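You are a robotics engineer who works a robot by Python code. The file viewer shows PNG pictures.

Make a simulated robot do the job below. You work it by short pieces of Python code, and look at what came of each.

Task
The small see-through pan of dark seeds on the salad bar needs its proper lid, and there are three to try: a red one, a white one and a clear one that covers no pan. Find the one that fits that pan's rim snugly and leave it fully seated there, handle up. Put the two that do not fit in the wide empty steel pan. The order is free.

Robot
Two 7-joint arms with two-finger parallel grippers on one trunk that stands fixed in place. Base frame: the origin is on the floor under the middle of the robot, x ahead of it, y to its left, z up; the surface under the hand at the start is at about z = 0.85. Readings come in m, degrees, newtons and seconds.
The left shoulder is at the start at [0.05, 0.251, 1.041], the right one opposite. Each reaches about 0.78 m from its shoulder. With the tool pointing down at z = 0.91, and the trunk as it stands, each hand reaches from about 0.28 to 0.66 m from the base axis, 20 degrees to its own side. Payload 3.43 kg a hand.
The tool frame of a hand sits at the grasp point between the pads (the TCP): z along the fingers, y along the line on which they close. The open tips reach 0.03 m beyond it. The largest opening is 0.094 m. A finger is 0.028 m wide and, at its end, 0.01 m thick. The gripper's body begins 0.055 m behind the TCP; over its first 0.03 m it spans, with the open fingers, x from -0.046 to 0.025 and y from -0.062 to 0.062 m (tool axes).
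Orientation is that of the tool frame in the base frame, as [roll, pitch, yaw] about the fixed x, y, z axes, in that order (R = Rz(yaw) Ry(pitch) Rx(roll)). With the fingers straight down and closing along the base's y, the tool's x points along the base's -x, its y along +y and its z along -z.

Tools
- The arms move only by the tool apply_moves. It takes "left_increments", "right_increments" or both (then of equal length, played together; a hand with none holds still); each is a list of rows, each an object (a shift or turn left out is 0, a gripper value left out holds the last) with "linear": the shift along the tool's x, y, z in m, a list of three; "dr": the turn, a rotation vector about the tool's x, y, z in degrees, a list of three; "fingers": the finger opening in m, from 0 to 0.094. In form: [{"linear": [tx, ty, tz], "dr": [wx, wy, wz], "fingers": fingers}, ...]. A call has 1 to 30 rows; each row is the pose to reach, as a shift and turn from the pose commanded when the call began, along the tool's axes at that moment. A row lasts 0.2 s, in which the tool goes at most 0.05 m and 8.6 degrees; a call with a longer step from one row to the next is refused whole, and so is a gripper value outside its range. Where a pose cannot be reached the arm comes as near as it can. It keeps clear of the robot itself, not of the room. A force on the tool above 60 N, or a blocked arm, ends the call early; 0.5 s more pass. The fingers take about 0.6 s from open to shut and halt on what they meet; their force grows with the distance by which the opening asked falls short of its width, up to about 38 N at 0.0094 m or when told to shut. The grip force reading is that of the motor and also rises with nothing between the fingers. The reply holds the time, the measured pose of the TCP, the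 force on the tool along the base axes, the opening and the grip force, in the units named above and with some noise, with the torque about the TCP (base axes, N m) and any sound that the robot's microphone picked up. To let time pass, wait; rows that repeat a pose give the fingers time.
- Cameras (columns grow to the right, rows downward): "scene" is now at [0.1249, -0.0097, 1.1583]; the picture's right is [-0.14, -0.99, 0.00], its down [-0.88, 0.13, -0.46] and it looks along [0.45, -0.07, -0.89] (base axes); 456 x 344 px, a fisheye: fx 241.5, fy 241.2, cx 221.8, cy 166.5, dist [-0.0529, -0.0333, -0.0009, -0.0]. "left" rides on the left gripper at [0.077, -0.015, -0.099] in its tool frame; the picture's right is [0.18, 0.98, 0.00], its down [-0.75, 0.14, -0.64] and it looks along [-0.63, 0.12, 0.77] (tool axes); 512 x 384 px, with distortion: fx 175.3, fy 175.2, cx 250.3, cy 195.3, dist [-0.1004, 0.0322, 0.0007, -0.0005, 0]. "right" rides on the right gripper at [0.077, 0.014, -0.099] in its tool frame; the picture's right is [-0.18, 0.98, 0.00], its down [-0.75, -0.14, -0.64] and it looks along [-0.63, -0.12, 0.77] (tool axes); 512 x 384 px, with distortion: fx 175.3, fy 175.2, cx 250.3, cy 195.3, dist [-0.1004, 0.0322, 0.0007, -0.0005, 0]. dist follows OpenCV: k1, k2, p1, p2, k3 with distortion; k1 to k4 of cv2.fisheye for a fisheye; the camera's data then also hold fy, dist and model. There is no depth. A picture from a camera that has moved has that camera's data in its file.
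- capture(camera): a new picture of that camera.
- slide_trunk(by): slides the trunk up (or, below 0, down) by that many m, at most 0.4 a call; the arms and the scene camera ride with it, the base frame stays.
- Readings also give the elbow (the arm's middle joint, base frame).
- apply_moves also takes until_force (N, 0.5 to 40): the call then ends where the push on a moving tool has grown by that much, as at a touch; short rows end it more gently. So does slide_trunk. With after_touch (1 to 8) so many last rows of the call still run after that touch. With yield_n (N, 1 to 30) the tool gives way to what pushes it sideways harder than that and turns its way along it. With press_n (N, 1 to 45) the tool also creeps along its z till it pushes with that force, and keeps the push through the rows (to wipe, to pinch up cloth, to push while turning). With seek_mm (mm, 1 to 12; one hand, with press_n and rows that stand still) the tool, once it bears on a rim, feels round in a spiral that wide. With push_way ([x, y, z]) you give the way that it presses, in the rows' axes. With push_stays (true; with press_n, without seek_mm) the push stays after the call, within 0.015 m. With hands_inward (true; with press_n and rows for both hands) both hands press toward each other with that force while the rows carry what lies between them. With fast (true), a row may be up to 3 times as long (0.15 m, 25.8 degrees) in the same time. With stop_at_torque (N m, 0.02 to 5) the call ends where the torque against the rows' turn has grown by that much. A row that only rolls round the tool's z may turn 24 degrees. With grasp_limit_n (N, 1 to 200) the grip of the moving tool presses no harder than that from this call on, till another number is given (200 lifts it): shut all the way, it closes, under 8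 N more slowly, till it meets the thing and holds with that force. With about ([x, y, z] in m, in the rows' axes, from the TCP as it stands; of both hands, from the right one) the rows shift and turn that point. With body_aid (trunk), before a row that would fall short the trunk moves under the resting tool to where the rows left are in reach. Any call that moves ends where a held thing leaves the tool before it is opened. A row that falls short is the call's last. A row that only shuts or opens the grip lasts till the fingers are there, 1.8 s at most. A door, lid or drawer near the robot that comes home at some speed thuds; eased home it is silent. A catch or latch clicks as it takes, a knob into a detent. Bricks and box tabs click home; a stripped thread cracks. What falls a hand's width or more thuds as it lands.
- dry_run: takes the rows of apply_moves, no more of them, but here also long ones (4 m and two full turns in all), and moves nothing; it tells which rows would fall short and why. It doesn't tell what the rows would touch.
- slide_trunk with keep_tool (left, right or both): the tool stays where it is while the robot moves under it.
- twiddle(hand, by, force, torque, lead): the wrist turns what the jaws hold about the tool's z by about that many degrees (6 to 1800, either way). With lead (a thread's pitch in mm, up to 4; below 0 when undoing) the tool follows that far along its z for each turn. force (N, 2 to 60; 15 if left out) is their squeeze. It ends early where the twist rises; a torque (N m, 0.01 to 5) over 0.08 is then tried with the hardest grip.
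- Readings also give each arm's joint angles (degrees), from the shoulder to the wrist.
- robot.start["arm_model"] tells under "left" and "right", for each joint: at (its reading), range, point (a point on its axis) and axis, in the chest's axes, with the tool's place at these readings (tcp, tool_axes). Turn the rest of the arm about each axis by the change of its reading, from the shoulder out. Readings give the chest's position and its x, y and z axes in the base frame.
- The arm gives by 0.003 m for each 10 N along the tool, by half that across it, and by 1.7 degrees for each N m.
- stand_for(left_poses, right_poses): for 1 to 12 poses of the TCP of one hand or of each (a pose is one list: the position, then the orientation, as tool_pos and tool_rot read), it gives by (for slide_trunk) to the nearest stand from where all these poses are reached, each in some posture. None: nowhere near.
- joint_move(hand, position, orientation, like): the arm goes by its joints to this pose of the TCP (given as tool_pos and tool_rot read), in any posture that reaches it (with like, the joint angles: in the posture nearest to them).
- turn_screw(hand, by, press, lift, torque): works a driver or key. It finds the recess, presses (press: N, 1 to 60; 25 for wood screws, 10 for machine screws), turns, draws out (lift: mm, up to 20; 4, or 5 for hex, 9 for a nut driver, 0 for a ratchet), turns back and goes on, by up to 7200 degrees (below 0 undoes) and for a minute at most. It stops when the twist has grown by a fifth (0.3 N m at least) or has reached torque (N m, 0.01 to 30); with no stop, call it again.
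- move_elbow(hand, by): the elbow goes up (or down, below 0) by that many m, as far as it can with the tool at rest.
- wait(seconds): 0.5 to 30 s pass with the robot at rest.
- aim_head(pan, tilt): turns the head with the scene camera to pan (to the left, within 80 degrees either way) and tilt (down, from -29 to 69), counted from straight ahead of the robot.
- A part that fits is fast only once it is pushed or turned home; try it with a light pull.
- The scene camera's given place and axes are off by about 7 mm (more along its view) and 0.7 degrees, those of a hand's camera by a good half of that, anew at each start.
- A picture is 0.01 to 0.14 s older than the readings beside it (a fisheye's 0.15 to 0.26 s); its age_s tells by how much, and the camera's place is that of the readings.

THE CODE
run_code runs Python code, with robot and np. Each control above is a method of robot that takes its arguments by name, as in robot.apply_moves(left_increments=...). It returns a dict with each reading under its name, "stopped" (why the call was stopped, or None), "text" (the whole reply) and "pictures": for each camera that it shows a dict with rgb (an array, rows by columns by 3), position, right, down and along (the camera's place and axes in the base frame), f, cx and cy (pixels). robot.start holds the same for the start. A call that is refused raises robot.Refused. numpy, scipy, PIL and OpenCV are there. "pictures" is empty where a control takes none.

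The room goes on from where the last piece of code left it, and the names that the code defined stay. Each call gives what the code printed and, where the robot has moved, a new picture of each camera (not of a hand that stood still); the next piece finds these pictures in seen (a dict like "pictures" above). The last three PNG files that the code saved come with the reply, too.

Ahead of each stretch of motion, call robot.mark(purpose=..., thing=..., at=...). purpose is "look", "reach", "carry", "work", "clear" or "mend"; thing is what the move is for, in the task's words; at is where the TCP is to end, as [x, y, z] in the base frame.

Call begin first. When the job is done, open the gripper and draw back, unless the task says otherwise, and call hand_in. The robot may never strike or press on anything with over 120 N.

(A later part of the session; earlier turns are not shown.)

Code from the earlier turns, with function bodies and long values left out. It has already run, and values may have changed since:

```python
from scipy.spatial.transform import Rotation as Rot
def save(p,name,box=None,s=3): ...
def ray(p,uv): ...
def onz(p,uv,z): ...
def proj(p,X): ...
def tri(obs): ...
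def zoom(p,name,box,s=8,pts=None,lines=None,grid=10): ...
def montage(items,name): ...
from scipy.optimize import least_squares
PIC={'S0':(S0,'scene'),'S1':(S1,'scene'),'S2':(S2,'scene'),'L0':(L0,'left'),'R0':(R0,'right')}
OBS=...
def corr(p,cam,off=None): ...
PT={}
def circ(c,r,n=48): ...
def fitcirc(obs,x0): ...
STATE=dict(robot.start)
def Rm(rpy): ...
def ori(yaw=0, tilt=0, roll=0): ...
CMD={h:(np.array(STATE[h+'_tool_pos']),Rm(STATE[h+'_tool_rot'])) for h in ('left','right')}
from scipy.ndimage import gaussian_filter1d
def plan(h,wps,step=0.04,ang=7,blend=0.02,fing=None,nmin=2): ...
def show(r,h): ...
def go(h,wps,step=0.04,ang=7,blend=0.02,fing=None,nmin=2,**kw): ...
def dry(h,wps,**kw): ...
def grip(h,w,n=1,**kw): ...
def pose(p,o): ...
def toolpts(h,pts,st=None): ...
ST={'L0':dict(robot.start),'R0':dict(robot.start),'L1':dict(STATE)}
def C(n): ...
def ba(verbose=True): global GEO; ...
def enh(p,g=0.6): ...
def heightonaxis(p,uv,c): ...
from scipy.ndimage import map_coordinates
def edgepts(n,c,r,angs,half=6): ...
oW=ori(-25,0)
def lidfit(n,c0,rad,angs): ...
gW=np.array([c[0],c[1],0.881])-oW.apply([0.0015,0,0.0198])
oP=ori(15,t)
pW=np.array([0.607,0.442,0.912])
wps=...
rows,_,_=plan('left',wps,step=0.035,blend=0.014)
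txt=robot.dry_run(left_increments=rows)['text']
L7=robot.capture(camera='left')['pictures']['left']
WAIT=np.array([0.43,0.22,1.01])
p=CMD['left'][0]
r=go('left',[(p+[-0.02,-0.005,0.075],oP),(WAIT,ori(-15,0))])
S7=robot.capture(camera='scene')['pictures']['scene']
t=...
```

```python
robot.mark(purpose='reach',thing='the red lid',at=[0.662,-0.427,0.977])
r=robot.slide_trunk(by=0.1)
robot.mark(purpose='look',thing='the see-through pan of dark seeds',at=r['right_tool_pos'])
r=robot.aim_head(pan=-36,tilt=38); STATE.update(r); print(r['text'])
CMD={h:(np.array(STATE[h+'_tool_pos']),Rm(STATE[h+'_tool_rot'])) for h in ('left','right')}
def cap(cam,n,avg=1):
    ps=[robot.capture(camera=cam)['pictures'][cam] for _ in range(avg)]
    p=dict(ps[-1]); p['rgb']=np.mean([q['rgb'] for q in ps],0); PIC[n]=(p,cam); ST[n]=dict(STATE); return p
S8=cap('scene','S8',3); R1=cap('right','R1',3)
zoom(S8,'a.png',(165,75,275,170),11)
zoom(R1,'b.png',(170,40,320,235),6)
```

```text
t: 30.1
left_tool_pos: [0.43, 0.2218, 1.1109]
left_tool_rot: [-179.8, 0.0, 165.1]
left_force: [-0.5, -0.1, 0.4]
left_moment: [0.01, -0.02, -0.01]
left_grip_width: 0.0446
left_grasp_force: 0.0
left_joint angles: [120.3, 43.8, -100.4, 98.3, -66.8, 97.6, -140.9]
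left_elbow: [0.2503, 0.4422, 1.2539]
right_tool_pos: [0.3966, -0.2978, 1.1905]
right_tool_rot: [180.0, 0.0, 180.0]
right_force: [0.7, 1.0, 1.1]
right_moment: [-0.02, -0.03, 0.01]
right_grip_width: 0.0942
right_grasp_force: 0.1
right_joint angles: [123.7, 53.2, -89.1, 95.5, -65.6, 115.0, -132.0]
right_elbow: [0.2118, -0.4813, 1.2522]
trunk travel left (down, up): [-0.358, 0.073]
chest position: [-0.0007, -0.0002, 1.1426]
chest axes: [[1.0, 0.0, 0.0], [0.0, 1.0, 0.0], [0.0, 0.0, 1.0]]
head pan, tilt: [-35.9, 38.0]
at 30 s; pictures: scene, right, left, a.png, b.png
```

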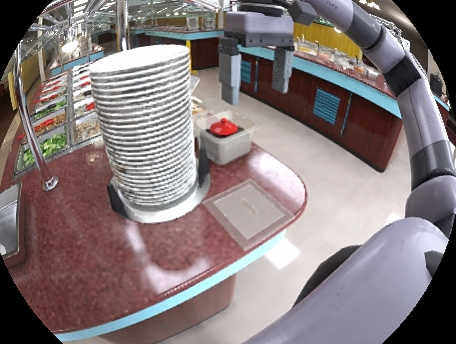

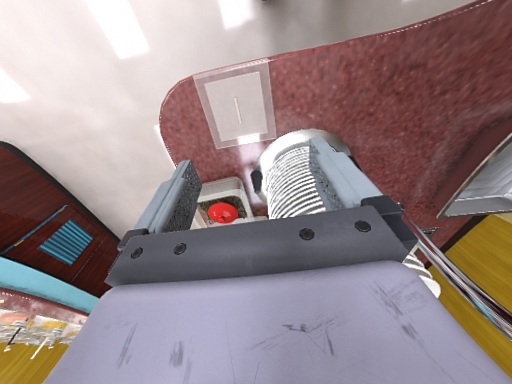

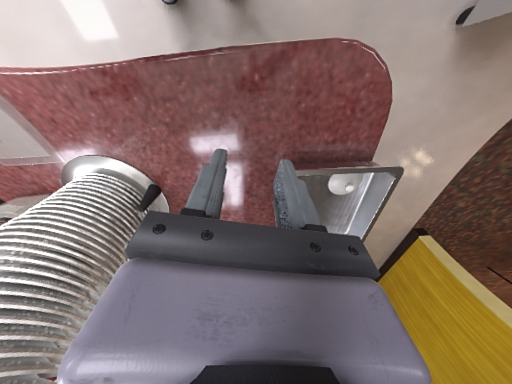

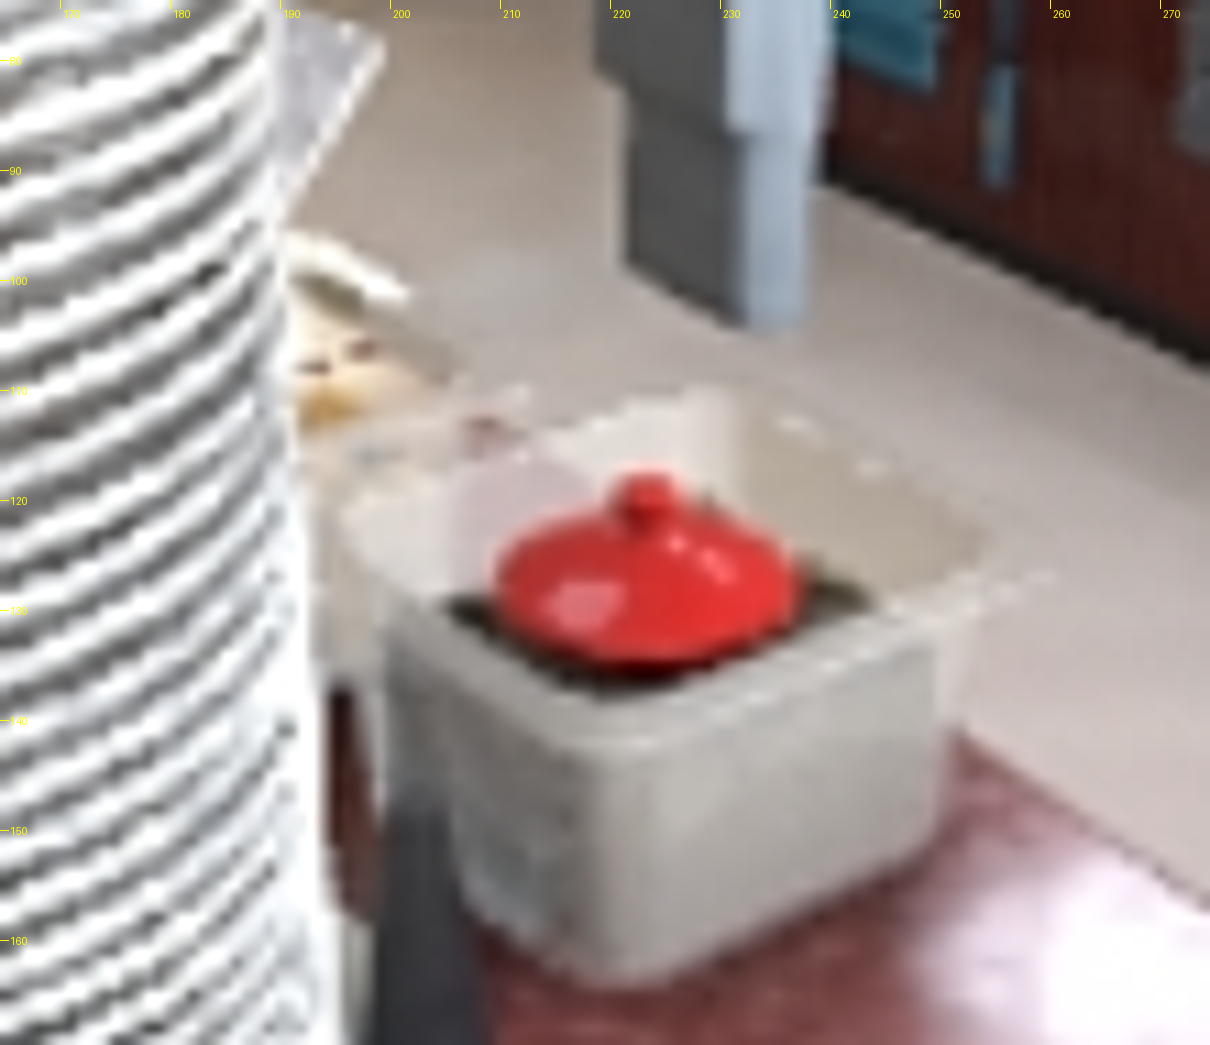

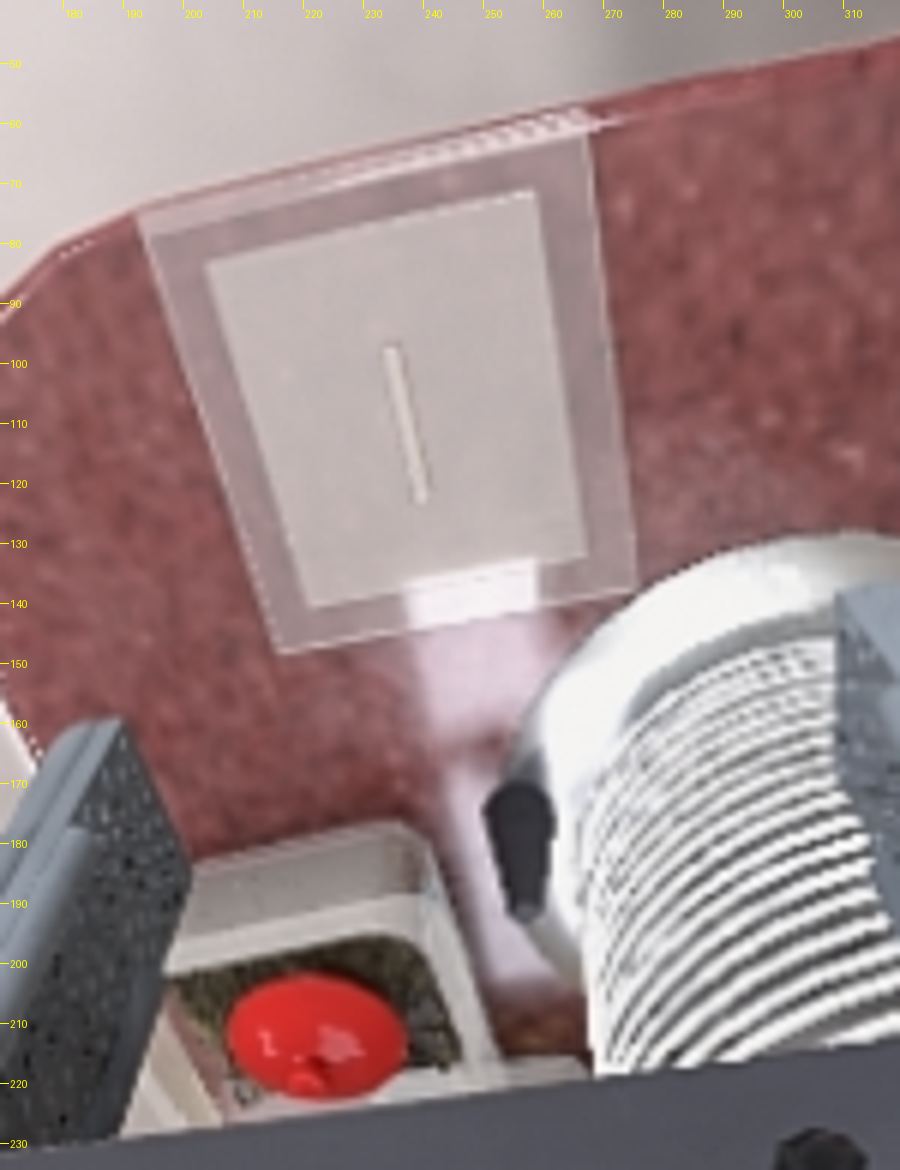

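```python
for n,uv in {'rknob':(220.5,219.5),'cFL':(275.5,137.5),'cNL':(267,57.3),'cFR':(215.7,148.7),'cNR':(192,75.2),'iFL':(267.3,132),'iNL':(258.8,71)}.items(): OBS[n]['R1']=uv
OBS['rknob']['S8']=(223.3,118.8)
OBS['iFR']={'R1':(221,140.7),'R0':(214.5,159.5),'L1':(138.5,200.5)}
OBS['iNR']={'R1':(203.7,83.5),'R0':(191,90.8),'L1':(77,171)}
OBS['hN']={'R1':(234.3,97),'R0':(230.7,107.5),'L1':(112,185.5),'L0':(27,60)}
OBS['hF']={'R1':(239.8,123.3),'L1':(139,198.5),'L0':(50,96.5)}
ba()
kR=PT['rknob']
for t in (18,21,24,27):
    o=ori(-16,t); g=kR-[0,0,0.0125]-o.apply([0.0155,0,0.0294])-0.0025*np.array([.96,-.276,0]); print(t,g)
    dry('right',[([0.52,-0.41,1.10],ori(-12,t)),(g-0.04*o.apply([0,0,1]),o),(g,o),(g+[-0.005,0,0.06],o)])
zoom(C('S8'),'a.png',(195,170,305,260),10,pts=[PT[n] for n in PT if n[0] in 'cih'])
```

```text
scene [-0.0046 -0.0014  0.0036 -0.5097 -0.6701 -0.8942]
left [ 0.0008  0.0007 -0.0046 -0.0171 -0.2585  0.1812]
right [-0.0011  0.001   0.0043 -0.0698  0.3258  0.2985]
geo [ 0.0155 -0.012   0.0294  0.0251 -0.0625  0.0217  0.0394] cost 52.232107455811175
{'L0': array([-0.0001, -0.    , -0.    ,  0.0145,  0.0069, -0.0126]), 'L1': array([-0.0005, -0.0006, -0.0002,  0.0256, -0.0607,  0.0032]), 'R0': array([ 0.0001,  0.0003, -0.    ,  0.0049, -0.0035,  0.0457]), 'R1': array([ 0.0001,  0.0002, -0.0001, -0.0316,  0.029 , -0.0226]), 'S0': array([-0.0001, -0.0002, -0.0001,  0.0777, -0.0289,  0.0058]), 'S1': array([-0.0002,  0.0003,  0.    , -0.0759, -0.0271,  0.0346]), 'S2': array([ 0.0002, -0.0003,  0.0001,  0.0278,  0.0362, -0.0576]), 'S8': array([ 0.    ,  0.0001,  0.    , -0.0381,  0.0094,  0.0018])}
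wknob [ 0.3722 -0.05    0.8849] {'S0': (-0.1, 0.1), 'S1': (-0.1, 0.4), 'S2': (0.3, -0.5), 'L0': (-0.2, 0.1), 'R0': (0.8, 0.9), 'L1': (-0.5, -0.7)}
rknob [ 0.6694 -0.4304  0.9588] {'S1': (0.7, 0.3), 'S0': (0.1, -0.1), 'S2': (0.0, 0.3), 'L0': (-0.1, 0.5), 'R1': (0.8, 0.4), 'S8': (0.1, 0.4)}
cFL [ 0.5082 -0.2498  0.8492] {'S1': (0.1, 0.2), 'S0': (0.0, 0.3), 'L0': (0.0, 0.0), 'R0': (-0.0, 0.1), 'S2': (0.3, -0.2), 'R1': (0.3, 0.1)}
cNL [ 0.3331 -0.2493  0.8476] {'S1': (-0.8, -0.3), 'S0': (-0.4, 0.1), 'L0': (-1.0, 0.2), 'R0': (-0.2, -0.2), 'S2': (-0.2, 0.1), 'L1': (0.2, -0.2), 'R1': (-0.0, -0.0)}
cFR [ 0.5082 -0.411   0.8505] {'S0': (1.0, 0.1), 'L0': (0.5, 0.9), 'R0': (0.1, -0.4), 'S2': (0.5, -0.0), 'L1': (-0.5, 0.1), 'R1': (0.1, -0.0)}
cNR [ 0.3332 -0.4103  0.8502] {'S0': (-0.1, -1.0), 'R0': (-0.1, 0.1), 'L1': (-0.1, -0.5), 'R1': (0.0, -0.3)}
iFL [ 0.4884 -0.27    0.8534] {'S1': (0.0, 0.6), 'S0': (0.4, 0.3), 'L0': (0.0, 0.1), 'R0': (0.0, -0.1), 'S2': (-0.2, -0.4), 'L1': (0.1, 0.4), 'R1': (-0.1, 0.2)}
iNL [ 0.3532 -0.2702  0.8531] {'S1': (-0.2, -0.4), 'S0': (-0.5, -0.3), 'L0': (-0.0, 0.0), 'R0': (-0.1, -0.0), 'S2': (-0.1, -0.1), 'L1': (-0.2, -0.3), 'R1': (-0.2, -0.3)}
stNL [0.549  0.5332 0.9086] {'S2': (0.1, 0.0), 'S0': (-0.3, 0.0), 'L0': (-0.1, 0.0)}
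stFR [0.8601 0.2751 0.9112] {'S2': (-0.2, 0.4), 'S0': (-0.3, -1.3), 'R0': (-0.1, -0.2)}
iFR [ 0.4882 -0.391   0.8539] {'R1': (-0.3, 0.1), 'R0': (0.1, -0.2), 'L1': (0.1, 0.1)}
iNR [ 0.3538 -0.3909  0.8531] {'R1': (-0.1, -0.0), 'R0': (0.1, -0.0), 'L1': (0.0, 0.0)}
hN [ 0.3908 -0.3296  0.8721] {'R1': (0.2, 0.0), 'R0': (-0.3, 0.4), 'L1': (0.2, 0.4), 'L0': (0.4, -1.4)}
hF [ 0.4497 -0.3313  0.8711] {'R1': (-0.1, 0.5), 'L1': (0.0, 0.2), 'L0': (0.3, -0.7)}
18 [ 0.6724 -0.4313  0.9791]
14 right hand would fall short: row 14 (row 14: joint 7 at its end (1 is at the shoulder); short by 0.014 m and 0.0 degrees; the last pose is in reach with the trunk moved by 0.05 m; with body_aid the robot looks for a place from which the rows are in reach)
21 [ 0.6707 -0.4308  0.9793]
14 every row is in reach
24 [ 0.6691 -0.4303  0.9795]
14 every row is in reach
27 [ 0.6674 -0.4298  0.9796]
14 every row is in reach
at 30 s; pictures: scene, a.png
```

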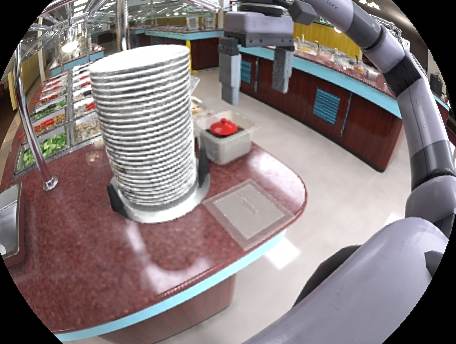

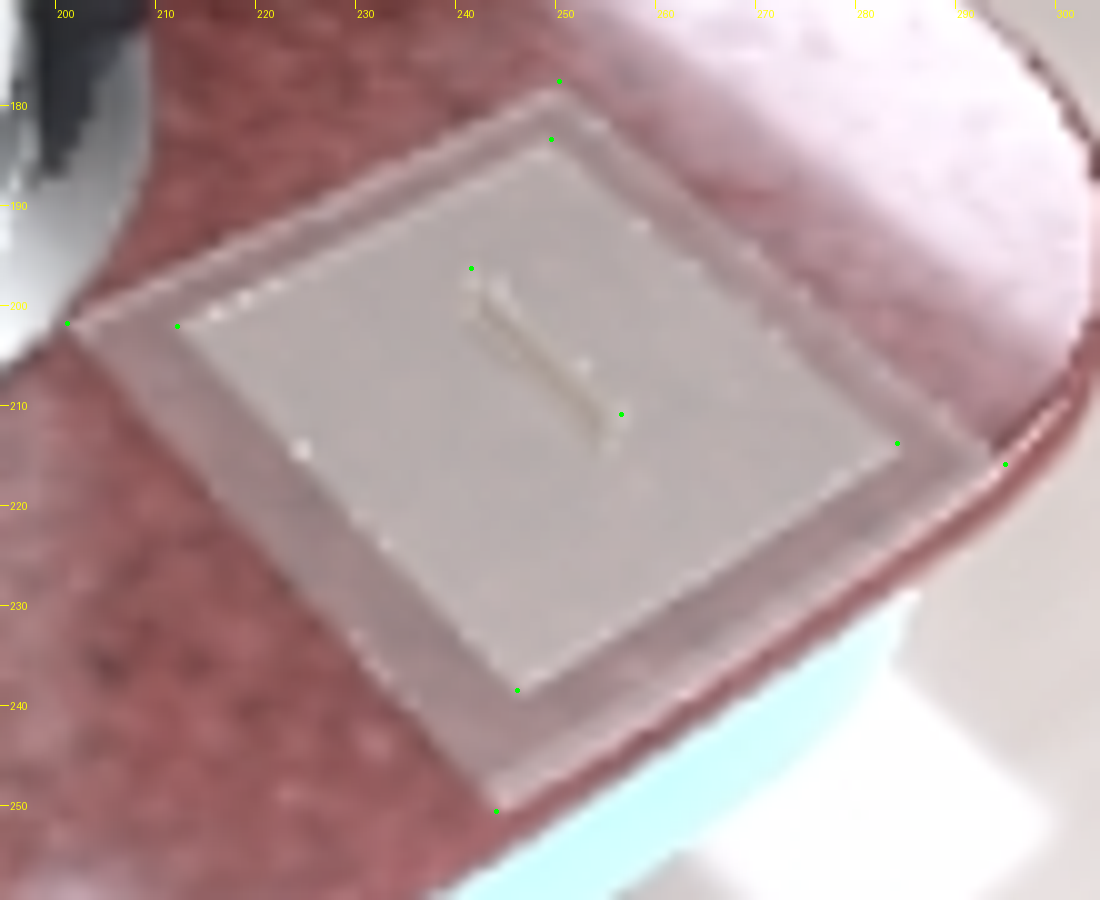

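```python
oR=ori(-16,23); fw=np.array([np.cos(np.radians(-16)),np.sin(np.radians(-16)),0])
gR=kR-[0,0,0.0115]-oR.apply([0.0155,0,0.0294])-0.0035*fw
robot.mark(purpose='reach',thing='the red lid',at=gR.tolist())
r=go('right',[([0.51,-0.405,1.11],ori(-11,18)),(gR-0.04*oR.apply([0,0,1]),oR)],fing=(0.042,0.2),blend=0.04)
R2=cap('right','R2',3); S9=cap('scene','S9',3)
zoom(enh(C('R2'),.8),'a.png',(130,50,380,240),5,pts=[kR])
zoom(C('S9'),'b.png',(165,75,275,170),9,pts=[kR])
```

```text
t 32.7 stopped None {'tool_pos': [0.6539, -0.4257, 1.017], 'tool_rot': [-179.9, 23.0, 164.3], 'force': [0.4, 0.9, -0.5], 'moment': [-0.02, -0.01, -0.01], 'grip_width': 0.0424, 'grasp_force': 0.1, 'joint angles': [100.5, 37.5, -103.8, 44.4, -87.8, 69.7, -156.7], 'elbow': [0.2959, -0.4176, 1.1852]}
  > right joints allow a turn about the tool's z of: [330.0, -10.0]
at 33 s; pictures: scene, right, a.png, b.png
```

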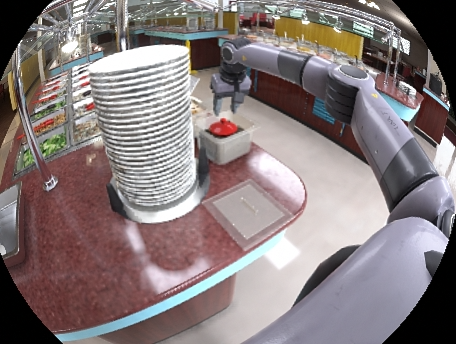

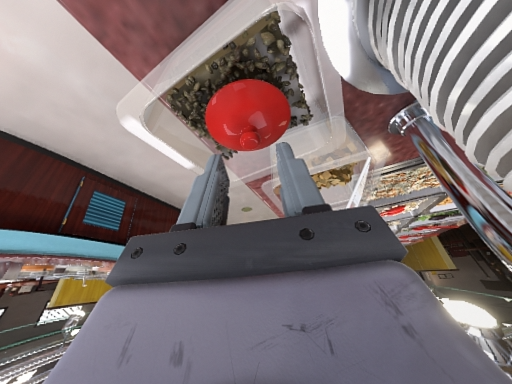

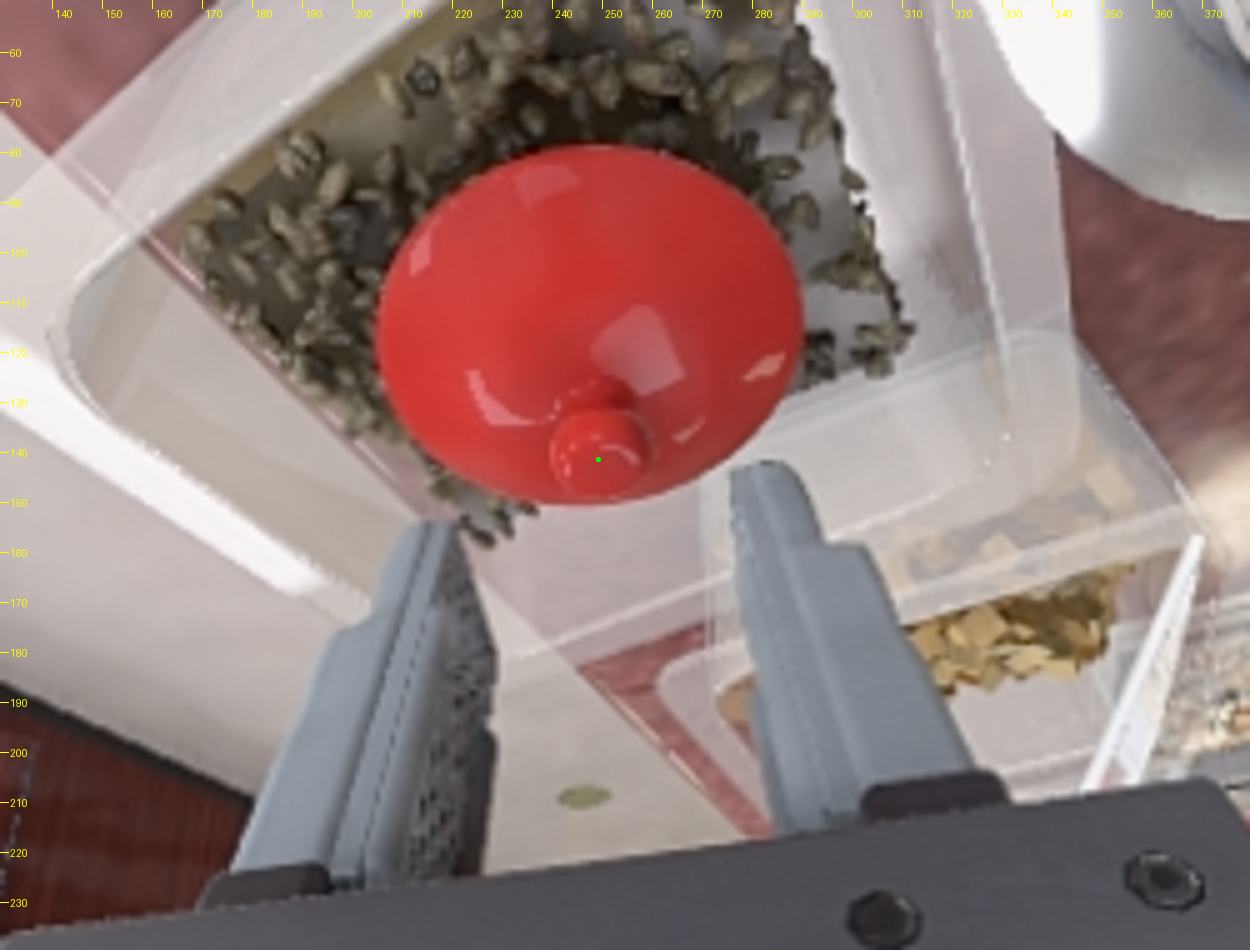

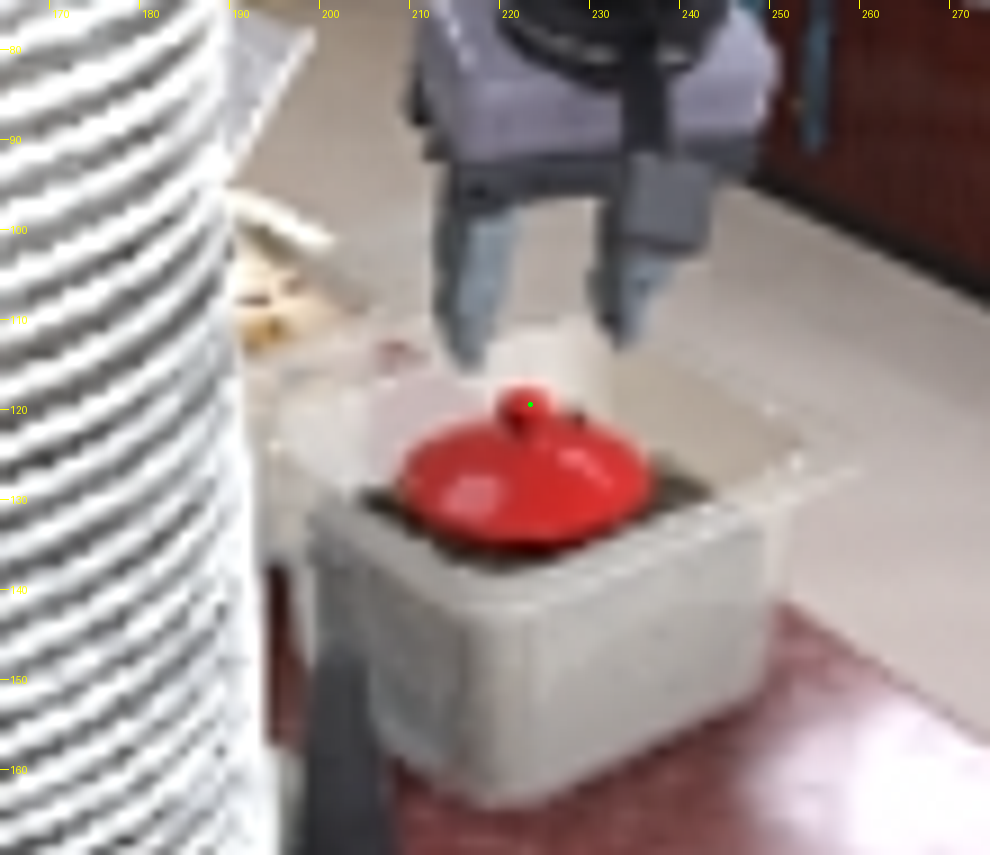

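```python
def redness(p):
    a=np.asarray(p['rgb']).astype(float); return a[:,:,0]-(a[:,:,1]+a[:,:,2])/2
def edgepts2(n,c,r,angs,half=5,fn=redness):
    p=C(n); g=fn(p); out=[]
    for a in np.radians(list(angs)):
        e=np.array([np.cos(a),np.sin(a),0]); t_=np.array([-e[1],e[0],0])
        u=proj(p,[c+r*e,c+r*e+1e-4*t_,c+(r+1e-3)*e]); tg=u[1]-u[0]; nn=np.array([tg[1],-tg[0]]); nn/=np.linalg.norm(nn)
        if nn@(u[2]-u[0])<0: nn=-nn
        s=np.arange(-half,half,.2); q=u[0]+s[:,None]*nn
        if q.min()<1: continue
        v=np.gradient(gaussian_filter1d(map_coordinates(g,[q[:,1],q[:,0]],order=1),3)); out.append(q[np.argmin(v)])
    return np.array(out)
c0=np.array([kR[0],kR[1],0.929])
ER={'R2':edgepts2('R2',c0,.046,range(0,360,10)),'R1':edgepts2('R1',c0,.046,range(0,360,15),3),'S8':edgepts2('S8',c0,.046,range(20,270,15),3)}
xr,e=fitcirc(ER,[*c0,.046]); print(xr,e)
print(fitcirc({k:ER[k] for k in ('R1','R2')},[*c0,.046]))
print('ring',heightonaxis(C('R2'),[(239.3,141),(260,139.5)],xr),'top',heightonaxis(C('R2'),[(249.8,143.5)],xr))
k=np.array([xr[0],xr[1],0.9575])
zoom(enh(C('R2'),.9),'a.png',(225,110,275,160),18,lines=[circ(k,.0100),circ(k+[0,0,.0048],.0074),circ(k-[0,0,.0095],.0058)])
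zoom(C('R2'),'b.png',(105,0,375,215),5,lines=[circ(xr[:3],xr[3])])
```

```text
[ 0.6712 -0.4309  0.9294  0.0435] 0.0026559148452769132
(array([ 0.6674, -0.4292,  0.9343,  0.0425]), np.float64(0.0015570242624079883))
ring [[ 0.6671 -0.4394  0.9557]
 [ 0.6741 -0.4213  0.9567]] top [[ 0.6713 -0.4308  0.9596]]
at 33 s; pictures: a.png, b.png
```

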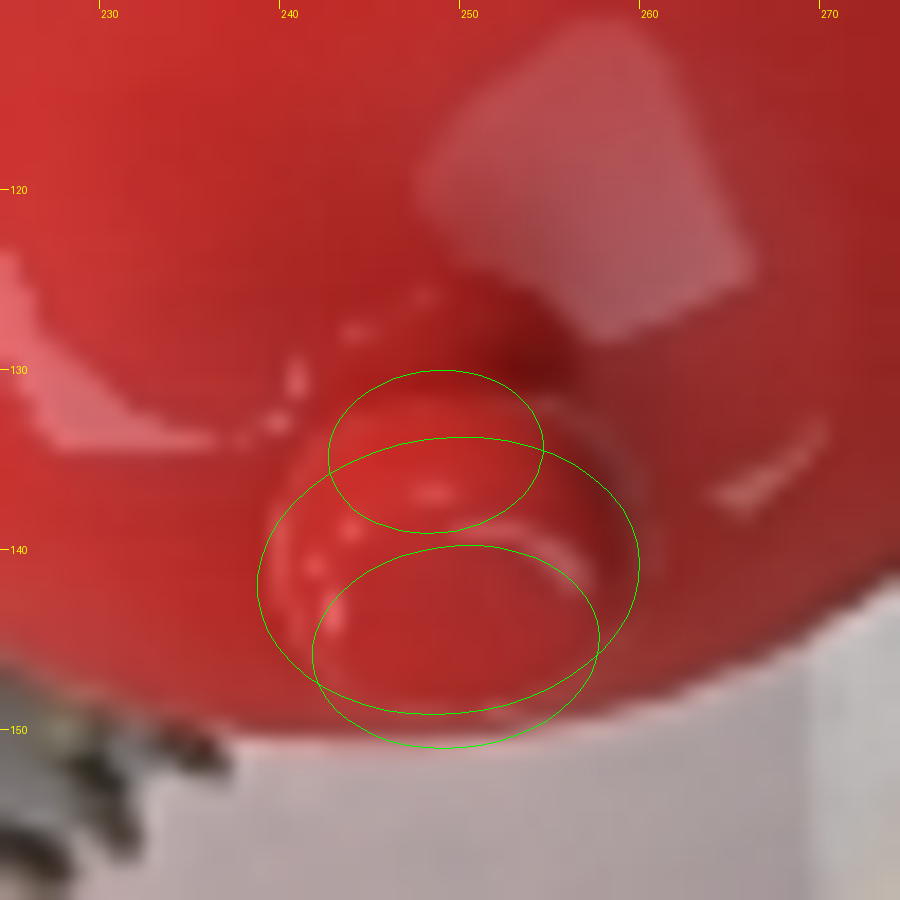

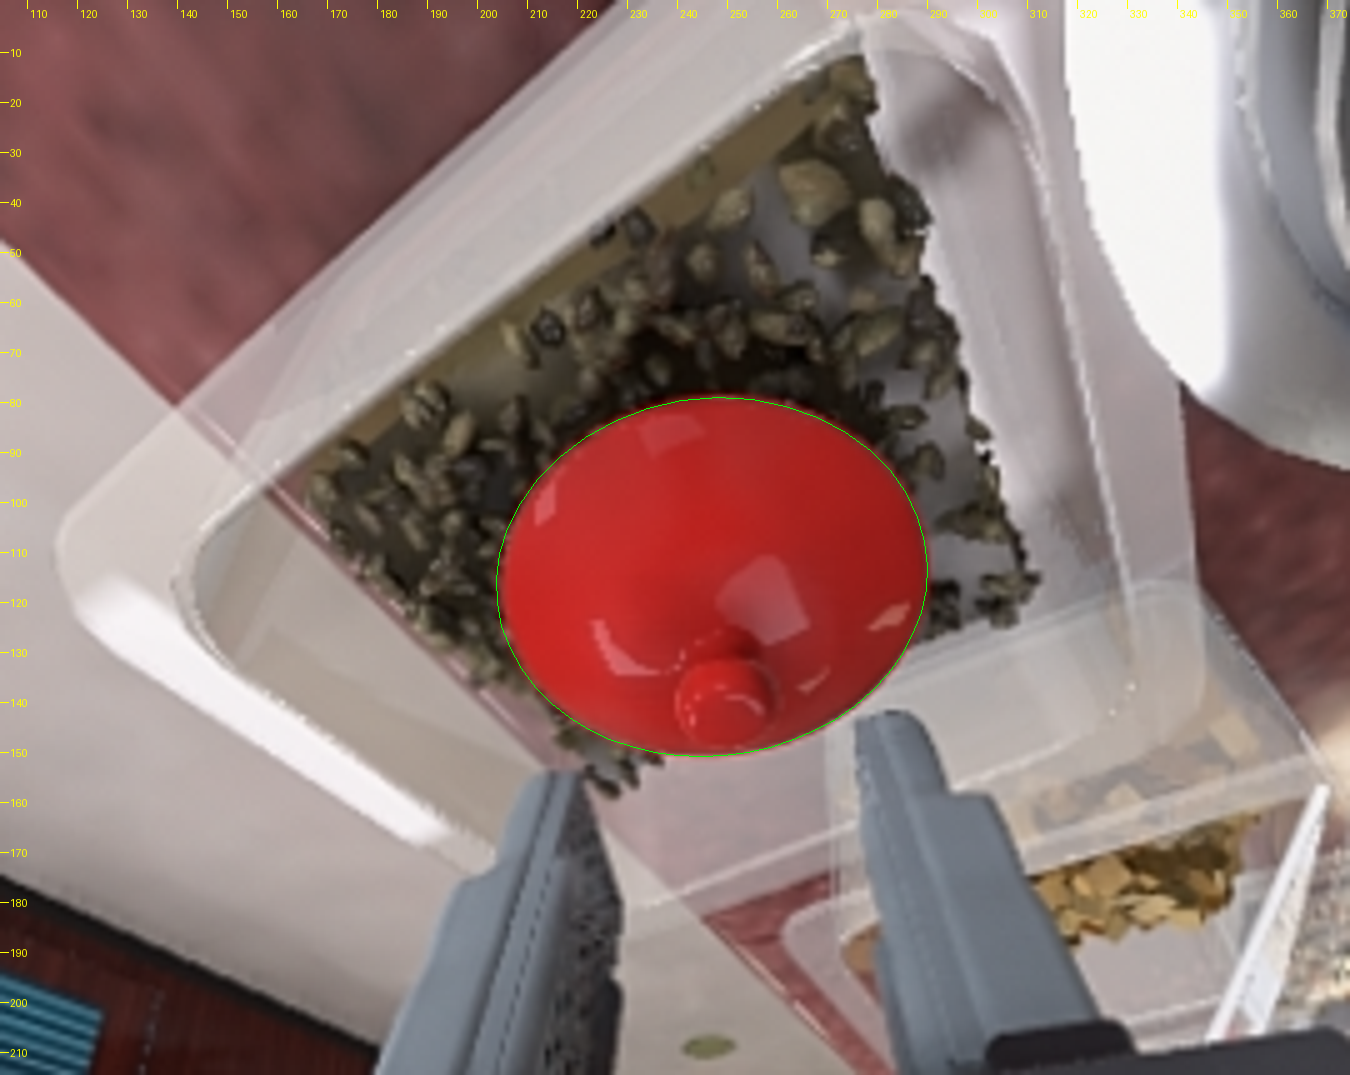

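```python
print(CMD['right'][0])
gR=np.array([xr[0],xr[1],0.9455])-0.0025*fw-oR.apply([0.0155,0,0.0294]); print(gR)
robot.mark(purpose='reach',thing='the red lid',at=gR.tolist())
r=go('right',[(gR,oR)],step=0.02,until_force=4)
R3=cap('right','R3',2)
def redfit(n,c0,angs=range(40,300,10),half=7):
    e=edgepts2(n,np.array(c0),.0435,angs,half)
    s=least_squares(lambda y:np.linalg.norm(onz(C(n),e,y[2])[:,:2]-y[:2],axis=1)-.0435,c0,loss='cauchy',f_scale=.0005)
    h=PIC[n][1]; ring=Rm(ST[n][h+'_tool_rot']).inv().apply(s.x+[0,0,.0252]-np.array(ST[n][h+'_tool_pos']))
    print(n,s.x,np.median(np.abs(s.fun)),'ring in tool',ring); return s.x,ring
c,ring=redfit('R3',xr[:3])
if 0.006<ring[0]<0.0125 and abs(ring[1])<0.005 and ring[2]<0.0235:
    r=grip('right',0.0)
    R4=cap('right','R4',2); redfit('R4',xr[:3])
    montage([(R3,(190,85,300,205),6),(R4,(190,85,300,205),6)],'a.png')
else: zoom(R3,'a.png',(190,85,300,205),6)
```

```text
[ 0.6536 -0.4259  1.0173]
[ 0.6715 -0.431   0.9786]
t 34.8 stopped None {'tool_pos': [0.6718, -0.4306, 0.9775], 'tool_rot': [-179.9, 22.9, 164.1], 'force': [0.1, -0.1, 0.3], 'moment': [0.02, 0.03, 0.02], 'grip_width': 0.0424, 'grasp_force': 0.0, 'joint angles': [94.5, 31.9, -102.4, 32.6, -86.2, 65.9, -162.6], 'elbow': [0.3127, -0.3898, 1.1594]}
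  > right joints allow a turn about the tool's z of: [330.0, -10.0]
R3 [ 0.6713 -0.4285  0.9291] 0.00014080856867114758 ring in tool [0.01   0.0019 0.021 ]
t 35.7 stopped None {'tool_pos': [0.6711, -0.432, 0.9814], 'tool_rot': [-179.9, 23.0, 164.3], 'force': [-0.4, 1.2, 3.9], 'mean force': [0.03, 0.28, 2.04], 'moment': [-0.09, 0.07, -0.05], 'grip_width': 0.0182, 'grasp_force': 38.5, 'joint angles': [94.7, 31.7, -102.4, 32.1, -86.2, 66.1, -162.9], 'elbow': [0.3137, -0.3918, 1.1606]}
  > right joints allow a turn about the tool's z of: [330.0, -10.0]
R4 [ 0.6714 -0.43    0.93  ] 0.00023353372687299687 ring in tool [0.0104 0.002  0.024 ]
at 36 s; pictures: scene, right, a.png
```

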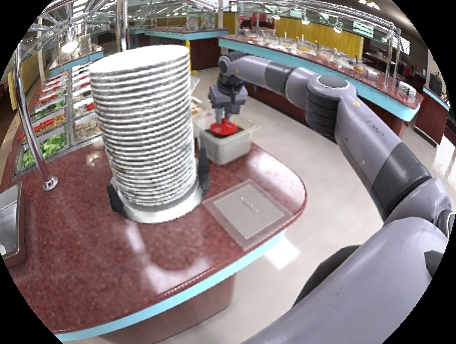

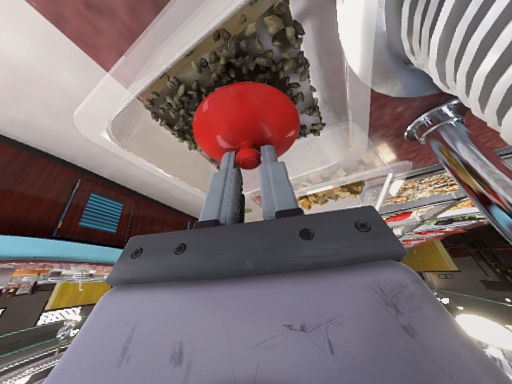

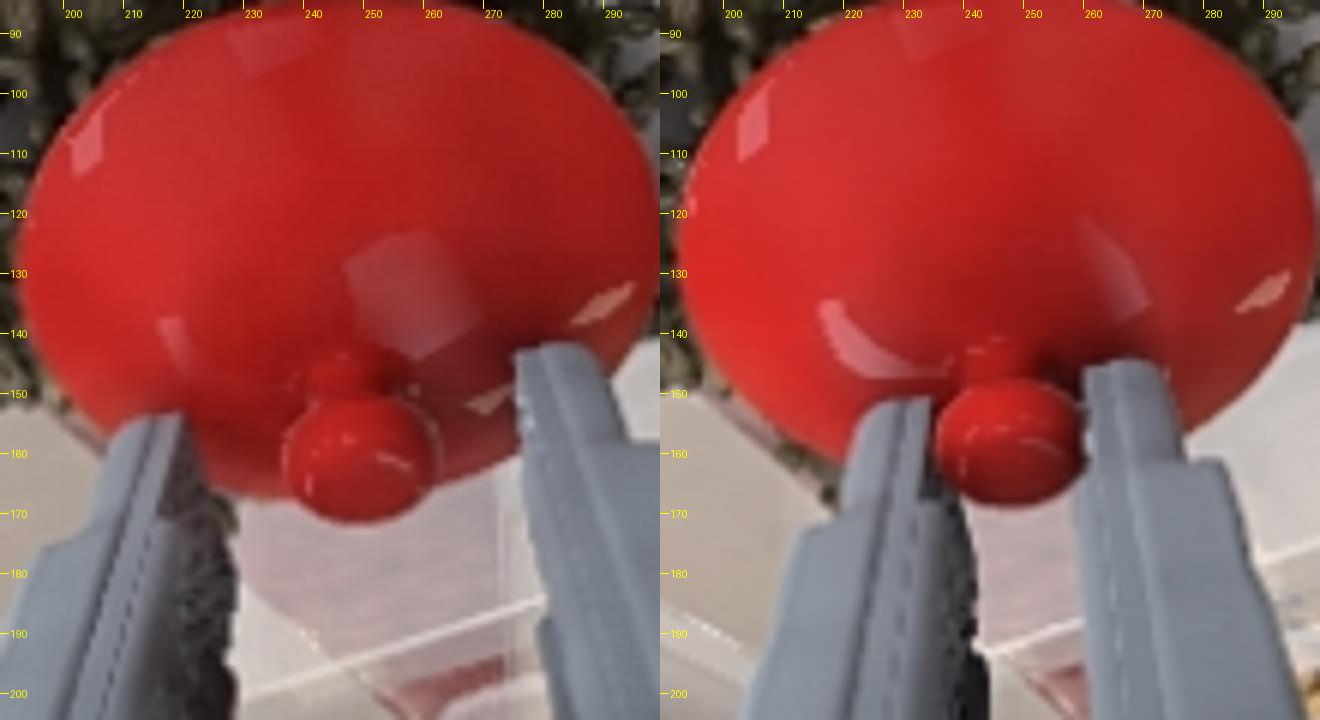

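```python
robot.mark(purpose='carry',thing='the red lid',at=(gR+[-0.004,0.001,0.028]).tolist())
r=go('right',[(gR+[-0.004,0.001,0.028],oR)],step=0.008)
R5=cap('right','R5',3); redfit('R5',xr[:3]+[-0.004,0.001,0.025])
montage([(R4,(190,75,300,205),6),(R5,(190,75,300,205),6)],'a.png')
```

```text
t 37.3 stopped None {'tool_pos': [0.668, -0.4298, 1.0064], 'tool_rot': [-179.9, 22.9, 164.4], 'force': [0.3, -0.2, -0.9], 'moment': [-0.01, 0.02, 0.01], 'grip_width': 0.0182, 'grasp_force': 38.2, 'joint angles': [97.8, 32.9, -102.4, 34.7, -86.7, 68.9, -161.8], 'elbow': [0.3104, -0.3972, 1.174]}
  > right joints allow a turn about the tool's z of: [330.0, -10.0]
R5 [ 0.668  -0.4283  0.9547] 0.000197986551009402 ring in tool [0.0107 0.0015 0.0243]
at 37 s; pictures: scene, right, a.png
```

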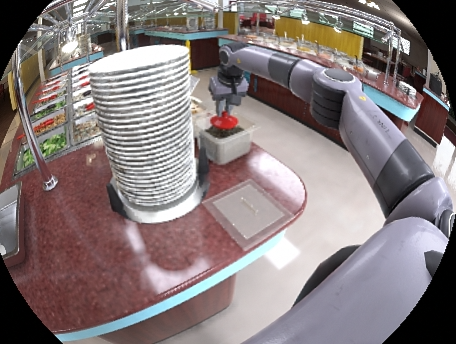

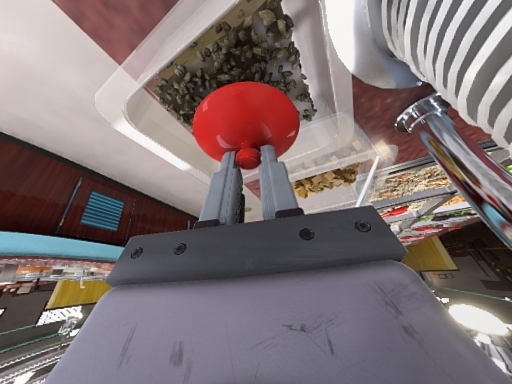

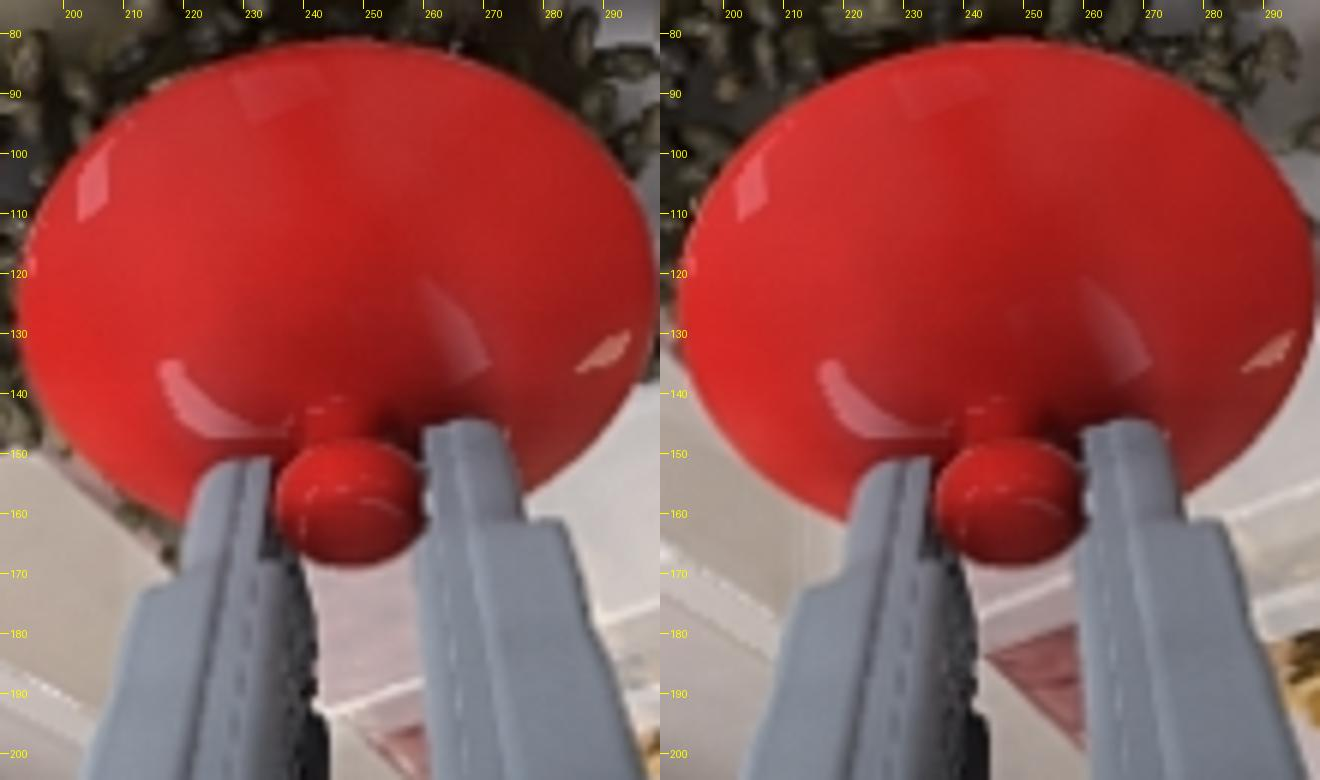

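```python
print(robot.stand_for(right_poses=[pose([0.61,0.335,0.91],ori(45,45))])['text'])
oM=ori(22,23); pM=np.array([0.435,0.0,0.9075])
wps=[([0.66,-0.428,1.035],oR),([0.53,-0.415,1.025],ori(-12,23)),([0.425,-0.30,0.97],ori(0,23)),([0.41,-0.14,0.955],ori(12,23)),(pM+[0,0,0.04],oM),(pM+[0,0,0.009],oM)]
rows,_,path=plan('right',wps,step=0.032,blend=0.02); txt=robot.dry_run(right_increments=rows)['text']; print(len(rows),txt); print(path[:8])
assert 'every row' in txt
robot.mark(purpose='carry',thing='the red lid',at=pM.tolist())
r=go('right',wps,step=0.032,blend=0.02)
if not r['stopped']:
    r=go('right',[(pM-[0,0,0.008],oM)],step=0.004,until_force=2.5)
```

```text
by: None
23 every row is in reach
[[ 0.6636 -0.4292  1.015 ]
 [ 0.6528 -0.4276  1.0275]
 [ 0.6265 -0.4247  1.032 ]
 [ 0.5956 -0.4216  1.03  ]
 [ 0.5645 -0.4182  1.0276]
 [ 0.5355 -0.4114  1.0236]
 [ 0.5123 -0.3949  1.0154]
 [ 0.4921 -0.3734  1.0051]]
t 42.3 stopped None {'tool_pos': [0.4347, -0.0011, 0.9191], 'tool_rot': [179.9, 23.1, -158.1], 'force': [0.2, -1.2, -0.5], 'moment': [0.01, 0.03, -0.01], 'grip_width': 0.0182, 'grasp_force': 37.7, 'joint angles': [96.5, 14.3, -106.3, 104.6, -110.6, 66.4, -105.1], 'elbow': [0.3443, -0.3088, 1.1692]}
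  > right joints allow a turn about the tool's z of: [320.0, -70.0]
t 44.0 stopped stopped in row 6 (right hand): the force on the tool changed by as much as was asked; the commanded pose now lies on the row's line, as far along as the tool got {'tool_pos': [0.436, -0.0005, 0.9067], 'tool_rot': [180.0, 23.2, -157.9], 'force': [-0.2, -0.3, 0.1], 'moment': [-0.04, 0.0, 0.01], 'grip_width': 0.0182, 'grasp_force': 38.1, 'joint angles': [95.3, 14.0, -107.3, 104.1, -112.2, 65.7, -104.6], 'elbow': [0.3469, -0.3048, 1.1655]}
  > right joints allow a turn about the tool's z of: [320.0, -70.0]
  > stopped in row 6 (right hand): the force on the tool changed by as much as was asked; the commanded pose now lies on the row's line, as far along as the tool got
at 44 s; pictures: scene, right
```

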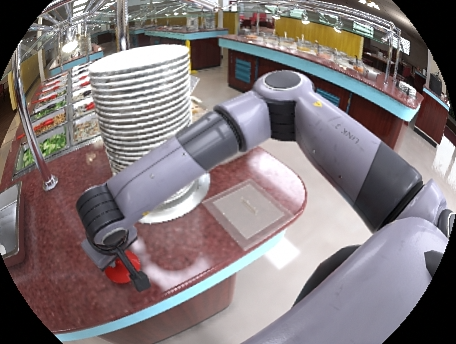

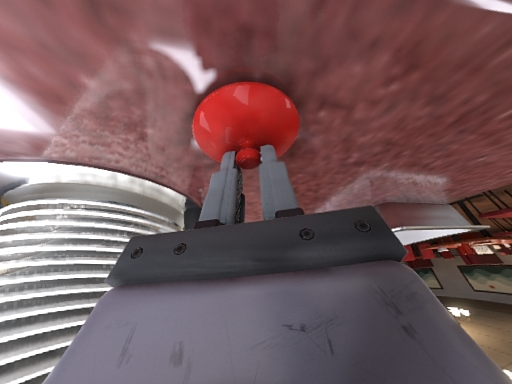

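```python
def rrect(c,hx,hy,yaw=0,rad=0.0,n=10):
    pts=[]
    for (sx,sy,a0) in ((1,1,0),(-1,1,90),(-1,-1,180),(1,-1,270)):
        for a in np.radians(np.linspace(a0,a0+90,5)): pts.append([sx*(hx-rad)+rad*np.cos(a),sy*(hy-rad)+rad*np.sin(a),0])
    pts=np.array(pts+pts[:1]); pts=np.concatenate([np.linspace(pts[i],pts[i+1],n) for i in range(len(pts)-1)])
    return np.array(c)+Rot.from_euler('z',yaw,degrees=True).apply(pts)
for z in (0.946,0.948,0.950):
    print(z,'near',onz(C('R2'),[(140,80),(180,44),(226,1.5)],z)[:,0],'far',onz(C('R2'),[(246,182.5),(270,174.5),(332,149.5)],z)[:,0],'right',onz(C('R2'),[(124,128),(155,147.5),(188,168.5)],z)[:,1],'left',onz(C('R2'),[(340.5,78),(344.5,116)],z)[:,1])
PAN=np.array([0.6745,-0.4315,0.948])
for n,f in (('R2','a.png'),('R5','b.png')):
    zoom(C(n),f,(85,0,375,215),5,lines=[rrect(PAN,.088,.081,0,.012),rrect(PAN,.075,.068,0,.015)])
def longrows(h,wps):
    p0,q0=CMD[h]; return [{'linear':q0.inv().apply(np.array(p)-p0).tolist(),'dr':np.degrees((q0.inv()*q).as_rotvec()).tolist()} for p,q in wps]
for t in (22,25,28,31,35):
    o=ori(0,t)
    print(t,robot.dry_run(right_increments=longrows('right',[([.41,-.1,.98],o),([.415,-.33,.89],o),([.45,-.37,1.02],o),([.668,-.431,1.02],o),([.668,-.431,.985],o)]))['text'])
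```

```text
0.946 near [0.5872 0.5849 0.5823] far [0.7513 0.7505 0.7397] right [-0.5249 -0.5223 -0.519 ] left [-0.3451 -0.3422]
0.948 near [0.5867 0.5845 0.5819] far [0.7483 0.7475 0.7369] right [-0.5228 -0.5203 -0.517 ] left [-0.3457 -0.3429]
0.95 near [0.5863 0.584  0.5815] far [0.7454 0.7446 0.7341] right [-0.5207 -0.5182 -0.515 ] left [-0.3463 -0.3436]
22 right hand would fall short: row 4, 5 (row 4: joint 7 at its end (1 is at the shoulder); short by 0.033 m and 0.0 degrees; another posture of the arm reaches the last pose; with body_aid the robot looks for a place from which the rows are in reach)
25 right hand would fall short: row 4, 5 (row 4: joint 7 at its end (1 is at the shoulder); short by 0.024 m and 0.0 degrees; another posture of the arm reaches the last pose; with body_aid the robot looks for a place from which the rows are in reach)
28 right hand would fall short: row 4, 5 (row 4: joint 7 at its end (1 is at the shoulder); short by 0.015 m and 0.0 degrees; another posture of the arm reaches the last pose; with body_aid the robot looks for a place from which the rows are in reach)
31 right hand would fall short: row 4, 5 (row 4: joint 7 at its end (1 is at the shoulder); short by 0.007 m and 0.0 degrees; another posture of the arm reaches the last pose; with body_aid the robot looks for a place from which the rows are in reach)
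35 every row is in reach
at 44 s; pictures: scene, a.png, b.png
```

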